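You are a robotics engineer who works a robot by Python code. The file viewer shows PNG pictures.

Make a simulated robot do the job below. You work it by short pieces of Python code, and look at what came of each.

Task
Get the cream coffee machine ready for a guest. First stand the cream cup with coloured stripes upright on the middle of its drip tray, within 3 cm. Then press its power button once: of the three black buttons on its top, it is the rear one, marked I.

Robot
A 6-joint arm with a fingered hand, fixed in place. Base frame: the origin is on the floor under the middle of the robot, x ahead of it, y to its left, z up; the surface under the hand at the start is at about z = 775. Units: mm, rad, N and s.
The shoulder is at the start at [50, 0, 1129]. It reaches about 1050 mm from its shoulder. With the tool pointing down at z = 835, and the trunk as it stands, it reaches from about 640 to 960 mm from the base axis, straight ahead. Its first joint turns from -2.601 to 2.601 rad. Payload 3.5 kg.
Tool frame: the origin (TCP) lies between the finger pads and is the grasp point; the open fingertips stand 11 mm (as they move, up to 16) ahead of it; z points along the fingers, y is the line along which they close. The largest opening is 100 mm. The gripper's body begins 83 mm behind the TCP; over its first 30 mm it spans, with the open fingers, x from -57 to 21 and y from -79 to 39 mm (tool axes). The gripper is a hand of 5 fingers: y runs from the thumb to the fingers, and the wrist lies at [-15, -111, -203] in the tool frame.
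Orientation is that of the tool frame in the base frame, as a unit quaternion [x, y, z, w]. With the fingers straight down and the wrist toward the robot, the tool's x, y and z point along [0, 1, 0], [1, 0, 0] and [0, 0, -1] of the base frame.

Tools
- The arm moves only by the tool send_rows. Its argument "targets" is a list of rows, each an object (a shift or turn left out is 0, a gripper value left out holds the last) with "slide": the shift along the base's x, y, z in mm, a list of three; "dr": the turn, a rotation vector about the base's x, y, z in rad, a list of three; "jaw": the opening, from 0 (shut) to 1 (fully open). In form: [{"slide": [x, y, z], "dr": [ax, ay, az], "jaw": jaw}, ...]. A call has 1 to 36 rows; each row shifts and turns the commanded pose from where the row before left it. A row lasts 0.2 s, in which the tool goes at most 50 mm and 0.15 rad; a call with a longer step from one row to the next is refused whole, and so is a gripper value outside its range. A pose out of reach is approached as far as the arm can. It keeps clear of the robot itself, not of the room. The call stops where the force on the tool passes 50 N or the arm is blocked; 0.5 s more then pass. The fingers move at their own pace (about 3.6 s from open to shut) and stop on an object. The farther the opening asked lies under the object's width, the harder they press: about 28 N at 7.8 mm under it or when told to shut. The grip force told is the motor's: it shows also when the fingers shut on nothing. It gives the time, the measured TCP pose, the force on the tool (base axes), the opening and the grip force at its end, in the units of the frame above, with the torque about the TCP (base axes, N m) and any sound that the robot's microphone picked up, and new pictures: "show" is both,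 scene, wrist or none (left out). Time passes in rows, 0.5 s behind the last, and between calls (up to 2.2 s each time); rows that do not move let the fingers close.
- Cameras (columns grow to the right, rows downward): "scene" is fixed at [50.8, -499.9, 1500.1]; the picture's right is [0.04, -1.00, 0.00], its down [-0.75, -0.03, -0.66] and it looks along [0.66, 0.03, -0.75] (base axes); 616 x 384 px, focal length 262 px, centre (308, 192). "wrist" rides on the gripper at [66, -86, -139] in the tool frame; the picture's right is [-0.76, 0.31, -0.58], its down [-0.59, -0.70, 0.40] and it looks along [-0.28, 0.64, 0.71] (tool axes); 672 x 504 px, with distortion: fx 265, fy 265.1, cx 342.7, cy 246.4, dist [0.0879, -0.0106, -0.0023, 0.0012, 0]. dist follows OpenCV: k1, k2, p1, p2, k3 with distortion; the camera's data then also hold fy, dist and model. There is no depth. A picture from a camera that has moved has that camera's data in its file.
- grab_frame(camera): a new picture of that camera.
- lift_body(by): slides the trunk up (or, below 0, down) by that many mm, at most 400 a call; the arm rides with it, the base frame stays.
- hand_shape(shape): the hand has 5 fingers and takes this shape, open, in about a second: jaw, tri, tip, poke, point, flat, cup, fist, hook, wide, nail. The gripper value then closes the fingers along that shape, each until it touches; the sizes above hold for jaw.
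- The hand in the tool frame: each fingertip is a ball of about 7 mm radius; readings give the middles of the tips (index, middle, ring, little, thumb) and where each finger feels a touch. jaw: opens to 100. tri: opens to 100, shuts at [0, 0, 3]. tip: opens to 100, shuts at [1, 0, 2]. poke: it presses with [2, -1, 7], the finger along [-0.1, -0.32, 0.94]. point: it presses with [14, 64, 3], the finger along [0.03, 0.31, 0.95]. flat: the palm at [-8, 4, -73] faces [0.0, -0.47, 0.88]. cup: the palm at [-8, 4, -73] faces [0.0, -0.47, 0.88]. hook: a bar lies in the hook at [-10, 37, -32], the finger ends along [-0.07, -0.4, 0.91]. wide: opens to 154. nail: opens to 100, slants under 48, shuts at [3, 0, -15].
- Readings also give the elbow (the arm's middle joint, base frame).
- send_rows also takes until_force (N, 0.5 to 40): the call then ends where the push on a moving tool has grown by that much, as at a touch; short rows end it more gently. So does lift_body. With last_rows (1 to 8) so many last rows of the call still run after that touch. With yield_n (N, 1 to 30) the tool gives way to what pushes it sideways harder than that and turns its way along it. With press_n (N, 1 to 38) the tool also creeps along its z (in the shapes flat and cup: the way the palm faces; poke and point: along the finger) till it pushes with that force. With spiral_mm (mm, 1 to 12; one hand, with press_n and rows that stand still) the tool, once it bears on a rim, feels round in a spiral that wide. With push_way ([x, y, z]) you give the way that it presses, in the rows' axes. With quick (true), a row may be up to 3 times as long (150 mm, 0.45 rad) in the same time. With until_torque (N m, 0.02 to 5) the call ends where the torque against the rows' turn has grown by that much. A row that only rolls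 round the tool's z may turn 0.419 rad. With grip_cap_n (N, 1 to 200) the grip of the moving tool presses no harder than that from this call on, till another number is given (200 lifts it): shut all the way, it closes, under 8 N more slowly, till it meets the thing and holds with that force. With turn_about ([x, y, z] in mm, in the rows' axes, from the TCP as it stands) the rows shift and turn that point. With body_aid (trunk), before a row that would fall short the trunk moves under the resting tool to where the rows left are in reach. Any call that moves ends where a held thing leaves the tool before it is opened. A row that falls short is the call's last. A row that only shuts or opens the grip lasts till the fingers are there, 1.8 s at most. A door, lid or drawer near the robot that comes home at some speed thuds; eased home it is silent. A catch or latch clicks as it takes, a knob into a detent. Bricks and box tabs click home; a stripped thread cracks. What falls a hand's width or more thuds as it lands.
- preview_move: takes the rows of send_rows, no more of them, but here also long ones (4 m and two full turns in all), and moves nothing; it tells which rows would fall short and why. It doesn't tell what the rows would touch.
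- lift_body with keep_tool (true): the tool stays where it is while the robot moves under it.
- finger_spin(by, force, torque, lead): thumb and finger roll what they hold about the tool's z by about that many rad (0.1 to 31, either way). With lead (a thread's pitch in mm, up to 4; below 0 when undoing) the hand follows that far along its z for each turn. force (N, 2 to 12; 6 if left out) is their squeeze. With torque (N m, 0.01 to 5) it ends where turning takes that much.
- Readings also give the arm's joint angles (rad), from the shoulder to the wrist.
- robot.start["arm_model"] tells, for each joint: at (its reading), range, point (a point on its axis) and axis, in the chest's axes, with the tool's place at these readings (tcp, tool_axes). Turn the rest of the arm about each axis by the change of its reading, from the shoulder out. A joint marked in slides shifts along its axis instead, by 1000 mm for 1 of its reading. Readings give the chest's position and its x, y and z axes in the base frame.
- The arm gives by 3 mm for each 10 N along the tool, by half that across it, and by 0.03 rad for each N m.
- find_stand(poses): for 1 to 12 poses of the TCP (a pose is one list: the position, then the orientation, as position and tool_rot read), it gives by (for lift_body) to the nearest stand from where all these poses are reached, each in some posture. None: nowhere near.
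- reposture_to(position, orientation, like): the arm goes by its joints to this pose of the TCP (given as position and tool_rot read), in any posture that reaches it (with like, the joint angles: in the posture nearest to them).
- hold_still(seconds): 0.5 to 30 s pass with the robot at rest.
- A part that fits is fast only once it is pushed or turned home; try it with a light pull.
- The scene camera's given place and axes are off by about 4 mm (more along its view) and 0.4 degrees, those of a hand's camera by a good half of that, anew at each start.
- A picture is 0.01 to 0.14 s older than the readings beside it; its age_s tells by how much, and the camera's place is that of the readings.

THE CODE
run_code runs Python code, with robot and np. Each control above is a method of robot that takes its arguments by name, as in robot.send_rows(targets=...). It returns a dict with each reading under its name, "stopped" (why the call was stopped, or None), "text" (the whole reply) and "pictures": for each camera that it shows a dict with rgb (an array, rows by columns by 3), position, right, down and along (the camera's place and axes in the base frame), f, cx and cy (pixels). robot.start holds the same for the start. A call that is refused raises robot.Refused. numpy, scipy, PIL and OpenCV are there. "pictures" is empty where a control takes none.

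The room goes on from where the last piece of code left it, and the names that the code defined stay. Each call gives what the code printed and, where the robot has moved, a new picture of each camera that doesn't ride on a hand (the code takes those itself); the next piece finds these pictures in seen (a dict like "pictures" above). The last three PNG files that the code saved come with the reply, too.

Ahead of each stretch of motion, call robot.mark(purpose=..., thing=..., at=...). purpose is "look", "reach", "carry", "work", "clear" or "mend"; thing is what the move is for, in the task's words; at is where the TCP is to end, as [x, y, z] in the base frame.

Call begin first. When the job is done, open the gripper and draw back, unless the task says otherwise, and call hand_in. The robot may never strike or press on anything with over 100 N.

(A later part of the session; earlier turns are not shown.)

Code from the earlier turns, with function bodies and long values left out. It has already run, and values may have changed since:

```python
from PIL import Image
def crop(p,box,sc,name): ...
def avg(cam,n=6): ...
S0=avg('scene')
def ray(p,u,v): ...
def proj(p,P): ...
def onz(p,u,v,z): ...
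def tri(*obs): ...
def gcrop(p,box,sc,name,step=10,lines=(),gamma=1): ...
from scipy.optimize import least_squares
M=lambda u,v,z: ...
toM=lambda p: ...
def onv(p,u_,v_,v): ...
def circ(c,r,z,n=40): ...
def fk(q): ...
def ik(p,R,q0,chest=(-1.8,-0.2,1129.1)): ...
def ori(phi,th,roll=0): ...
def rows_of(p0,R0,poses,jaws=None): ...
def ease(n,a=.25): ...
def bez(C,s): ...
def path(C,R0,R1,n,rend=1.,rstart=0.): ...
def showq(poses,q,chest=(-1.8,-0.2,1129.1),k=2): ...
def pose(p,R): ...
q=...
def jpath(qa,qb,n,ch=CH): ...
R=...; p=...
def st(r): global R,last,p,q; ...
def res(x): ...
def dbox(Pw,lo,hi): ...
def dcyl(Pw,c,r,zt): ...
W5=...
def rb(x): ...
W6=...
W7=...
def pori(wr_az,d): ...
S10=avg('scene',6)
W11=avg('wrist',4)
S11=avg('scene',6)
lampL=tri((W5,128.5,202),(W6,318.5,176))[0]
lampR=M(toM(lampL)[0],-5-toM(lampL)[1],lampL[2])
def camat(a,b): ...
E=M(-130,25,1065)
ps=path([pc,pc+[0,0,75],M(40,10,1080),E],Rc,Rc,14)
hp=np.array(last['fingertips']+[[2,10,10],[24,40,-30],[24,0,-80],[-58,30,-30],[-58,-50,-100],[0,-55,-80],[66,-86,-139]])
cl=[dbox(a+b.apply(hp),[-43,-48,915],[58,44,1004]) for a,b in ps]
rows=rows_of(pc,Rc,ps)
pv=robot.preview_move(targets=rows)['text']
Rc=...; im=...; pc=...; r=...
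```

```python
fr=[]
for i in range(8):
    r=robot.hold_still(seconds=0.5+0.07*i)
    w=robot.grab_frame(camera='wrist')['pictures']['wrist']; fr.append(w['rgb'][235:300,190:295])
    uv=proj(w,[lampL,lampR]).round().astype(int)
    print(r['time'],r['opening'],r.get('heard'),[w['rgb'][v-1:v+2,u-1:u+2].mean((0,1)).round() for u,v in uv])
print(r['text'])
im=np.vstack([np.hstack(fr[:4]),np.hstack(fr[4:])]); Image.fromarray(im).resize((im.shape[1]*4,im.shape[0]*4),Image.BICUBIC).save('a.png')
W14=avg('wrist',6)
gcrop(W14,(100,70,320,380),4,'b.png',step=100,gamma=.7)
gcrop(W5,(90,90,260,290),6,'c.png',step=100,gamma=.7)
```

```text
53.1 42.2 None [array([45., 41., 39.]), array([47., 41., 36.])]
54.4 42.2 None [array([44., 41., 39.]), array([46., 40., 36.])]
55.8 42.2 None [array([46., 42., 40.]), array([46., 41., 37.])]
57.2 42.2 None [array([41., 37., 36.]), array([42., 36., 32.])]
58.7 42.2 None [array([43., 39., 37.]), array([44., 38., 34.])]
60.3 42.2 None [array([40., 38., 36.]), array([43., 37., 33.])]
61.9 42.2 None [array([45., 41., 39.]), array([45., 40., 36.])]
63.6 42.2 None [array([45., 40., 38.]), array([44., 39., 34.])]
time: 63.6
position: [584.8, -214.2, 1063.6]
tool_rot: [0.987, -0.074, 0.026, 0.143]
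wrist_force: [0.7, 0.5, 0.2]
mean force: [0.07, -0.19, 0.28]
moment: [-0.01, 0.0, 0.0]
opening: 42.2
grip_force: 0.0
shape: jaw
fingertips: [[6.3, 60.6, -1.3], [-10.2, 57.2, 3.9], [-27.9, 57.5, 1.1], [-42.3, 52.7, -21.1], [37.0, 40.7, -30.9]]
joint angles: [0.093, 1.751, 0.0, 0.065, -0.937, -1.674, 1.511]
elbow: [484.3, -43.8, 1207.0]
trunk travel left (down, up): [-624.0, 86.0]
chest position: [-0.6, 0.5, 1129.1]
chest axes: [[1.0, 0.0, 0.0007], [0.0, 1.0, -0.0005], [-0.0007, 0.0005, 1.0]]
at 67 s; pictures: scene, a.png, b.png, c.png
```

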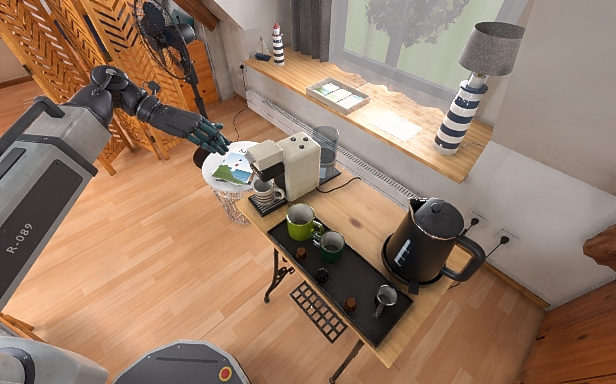

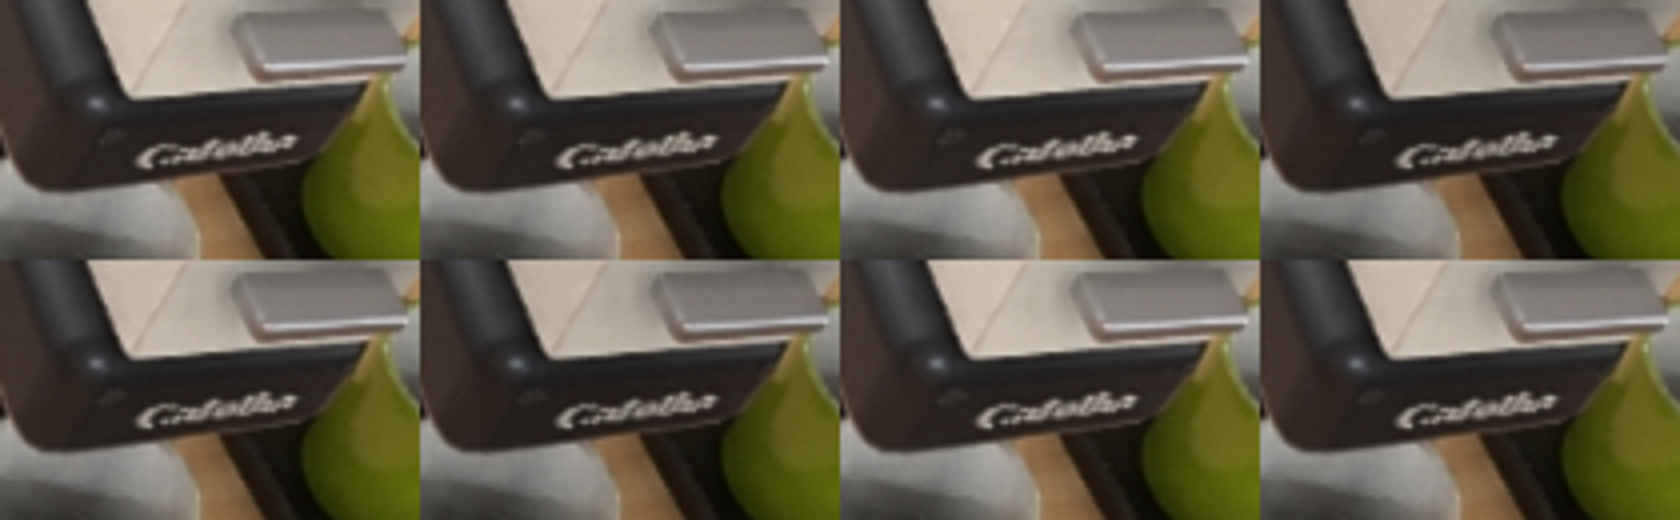

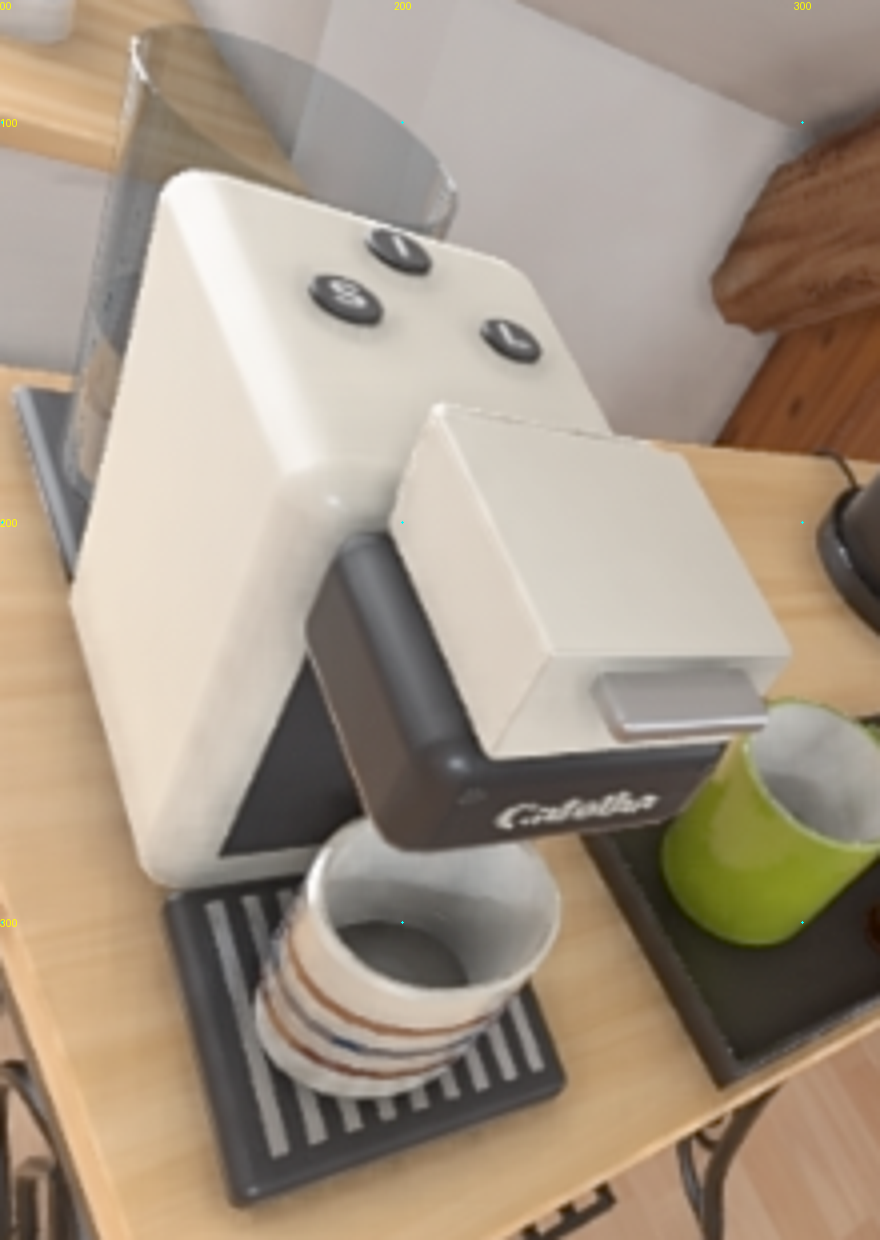

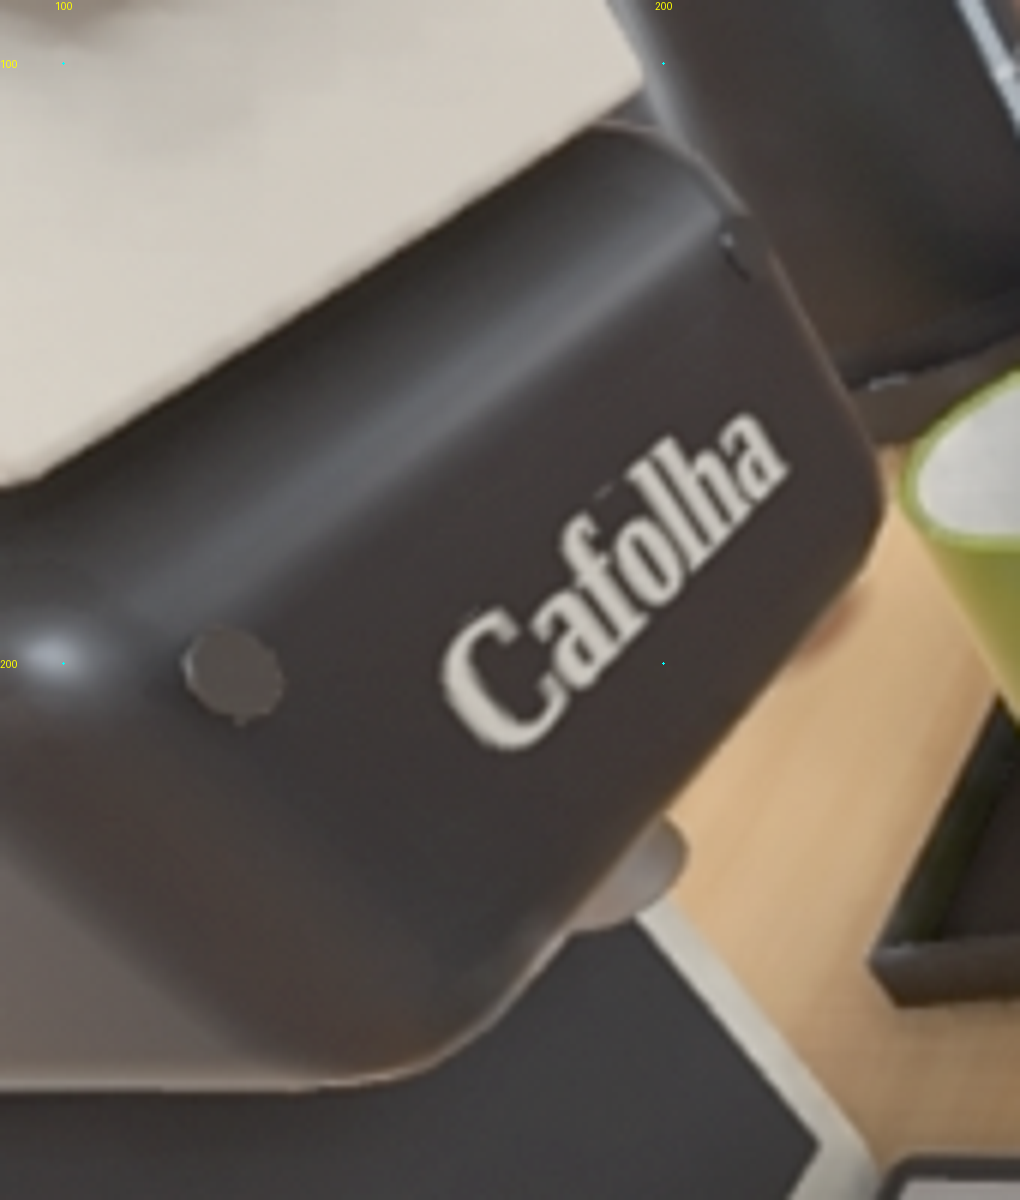

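```python
robot.mark(purpose='clear',thing='coffee machine',at=[float(x) for x in p])
r=robot.send_rows(targets=[{'jaw':1.0}]); st(r)
W15=avg('wrist',3)
c=[onz(W14,*a,791) for a in[(153,295.5),(169.5,358),(234,336.5)]]; mid=(c[0]+c[2])/2
f=least_squares(lambda x:[np.linalg.norm(onz(W14,*a,861)[:2]-x[:2])-x[2] for a in[(176,292),(181,280),(184,309),(200,319),(218,320),(233,311),(239,298),(235,284)]],[645,-328,36])
print('tray middle',mid,'cup',f.x,'off',np.linalg.norm(mid[:2]-f.x[:2]))
gcrop(W15,(0,0,672,504),1.5,'b.png',step=100)
```

```text
None
time: 68.3
position: [584.8, -214.2, 1063.6]
tool_rot: [0.987, -0.074, 0.026, 0.143]
wrist_force: [-0.3, 0.2, 0.0]
mean force: [-0.1, 0.02, 0.16]
moment: [0.03, 0.04, -0.02]
opening: 42.2
grip_force: 0.1
shape: jaw
fingertips: [[6.3, 60.6, -1.3], [-10.2, 57.2, 3.9], [-27.9, 57.5, 1.1], [-42.3, 52.7, -21.1], [39.4, 41.7, -32.9]]
joint angles: [0.093, 1.751, 0.0, 0.065, -0.937, -1.674, 1.511]
elbow: [484.3, -43.8, 1207.0]
joints allow a turn about the tool's z of: [0.524, -0.524]
trunk travel left (down, up): [-624.0, 86.0]
chest position: [-0.6, 0.5, 1129.1]
chest axes: [[1.0, 0.0, 0.0007], [0.0, 1.0, -0.0005], [-0.0007, 0.0005, 1.0]]
tray middle [ 643.535 -331.465  791.   ] cup [ 644.294 -325.126   36.142] off 6.384401867341824
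at 70 s; pictures: scene, b.png
```

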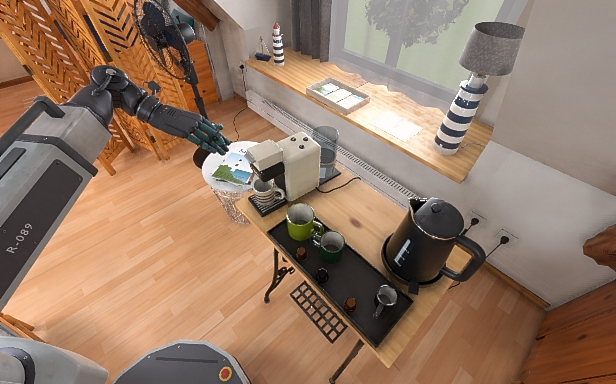

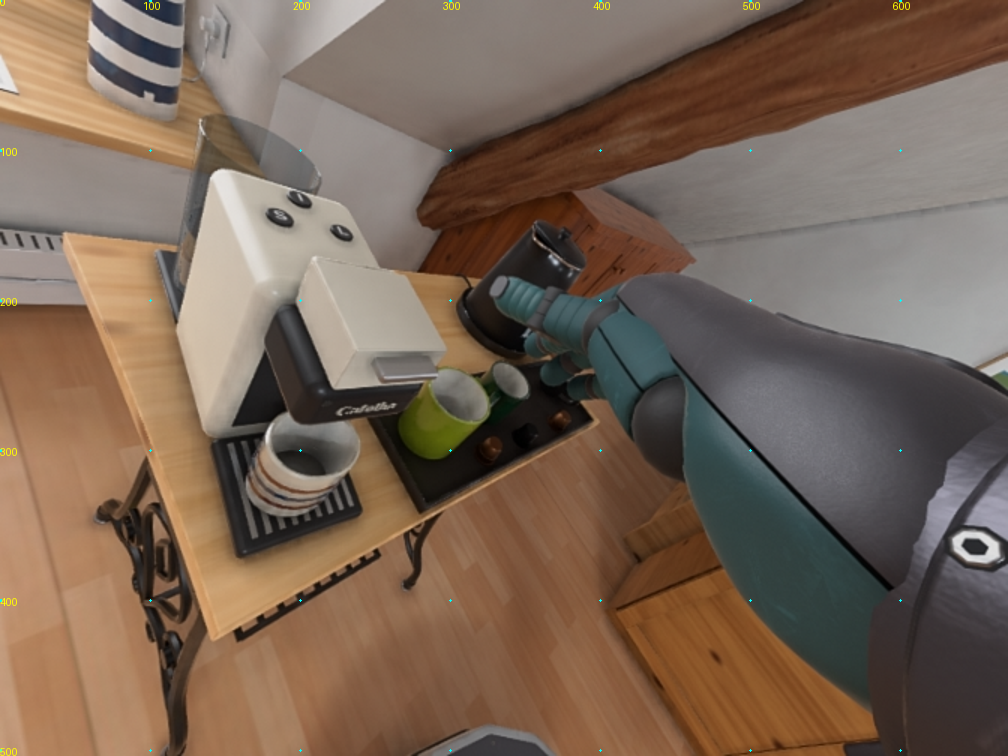

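```python
robot.mark(purpose='mend',thing='open the hand',at=[float(x) for x in p])
r=robot.hand_shape(shape='wide'); st(r)
W16=avg('wrist',2); gcrop(W16,(0,0,672,504),1.5,'b.png',step=100)
```

```text
None
time: 71.2
position: [584.8, -214.2, 1063.6]
tool_rot: [0.987, -0.074, 0.026, 0.143]
wrist_force: [-0.2, -0.2, 1.0]
moment: [0.02, 0.0, 0.01]
opening: 56.8
grip_force: 0.0
shape: wide
fingertips: [[6.5, 84.8, -19.7], [-10.3, 82.4, -13.7], [-28.3, 80.2, -15.3], [-46.8, 75.1, -40.6], [34.8, 40.7, -30.2]]
joint angles: [0.093, 1.751, 0.0, 0.065, -0.937, -1.674, 1.511]
elbow: [484.3, -43.8, 1207.0]
trunk travel left (down, up): [-624.0, 86.0]
chest position: [-0.6, 0.5, 1129.1]
chest axes: [[1.0, 0.0, 0.0007], [0.0, 1.0, -0.0004], [-0.0007, 0.0004, 1.0]]
at 72 s; pictures: scene, b.png
```

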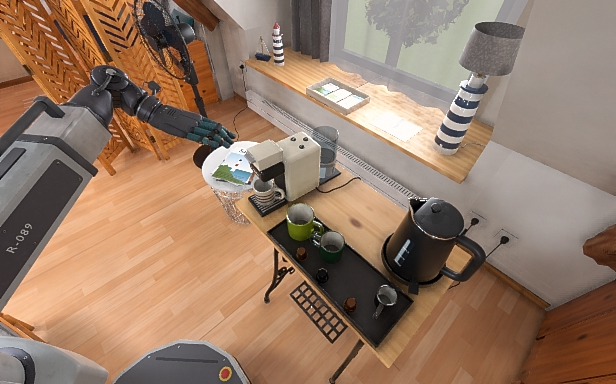

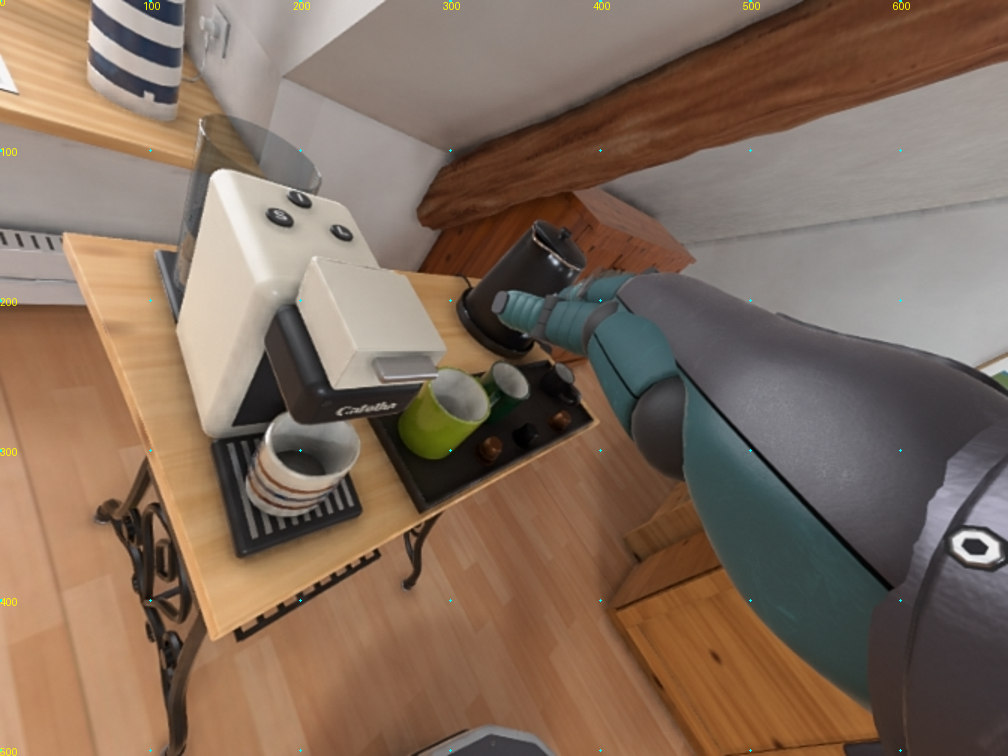

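Request:
hand_in()

```text
Handed in.
```

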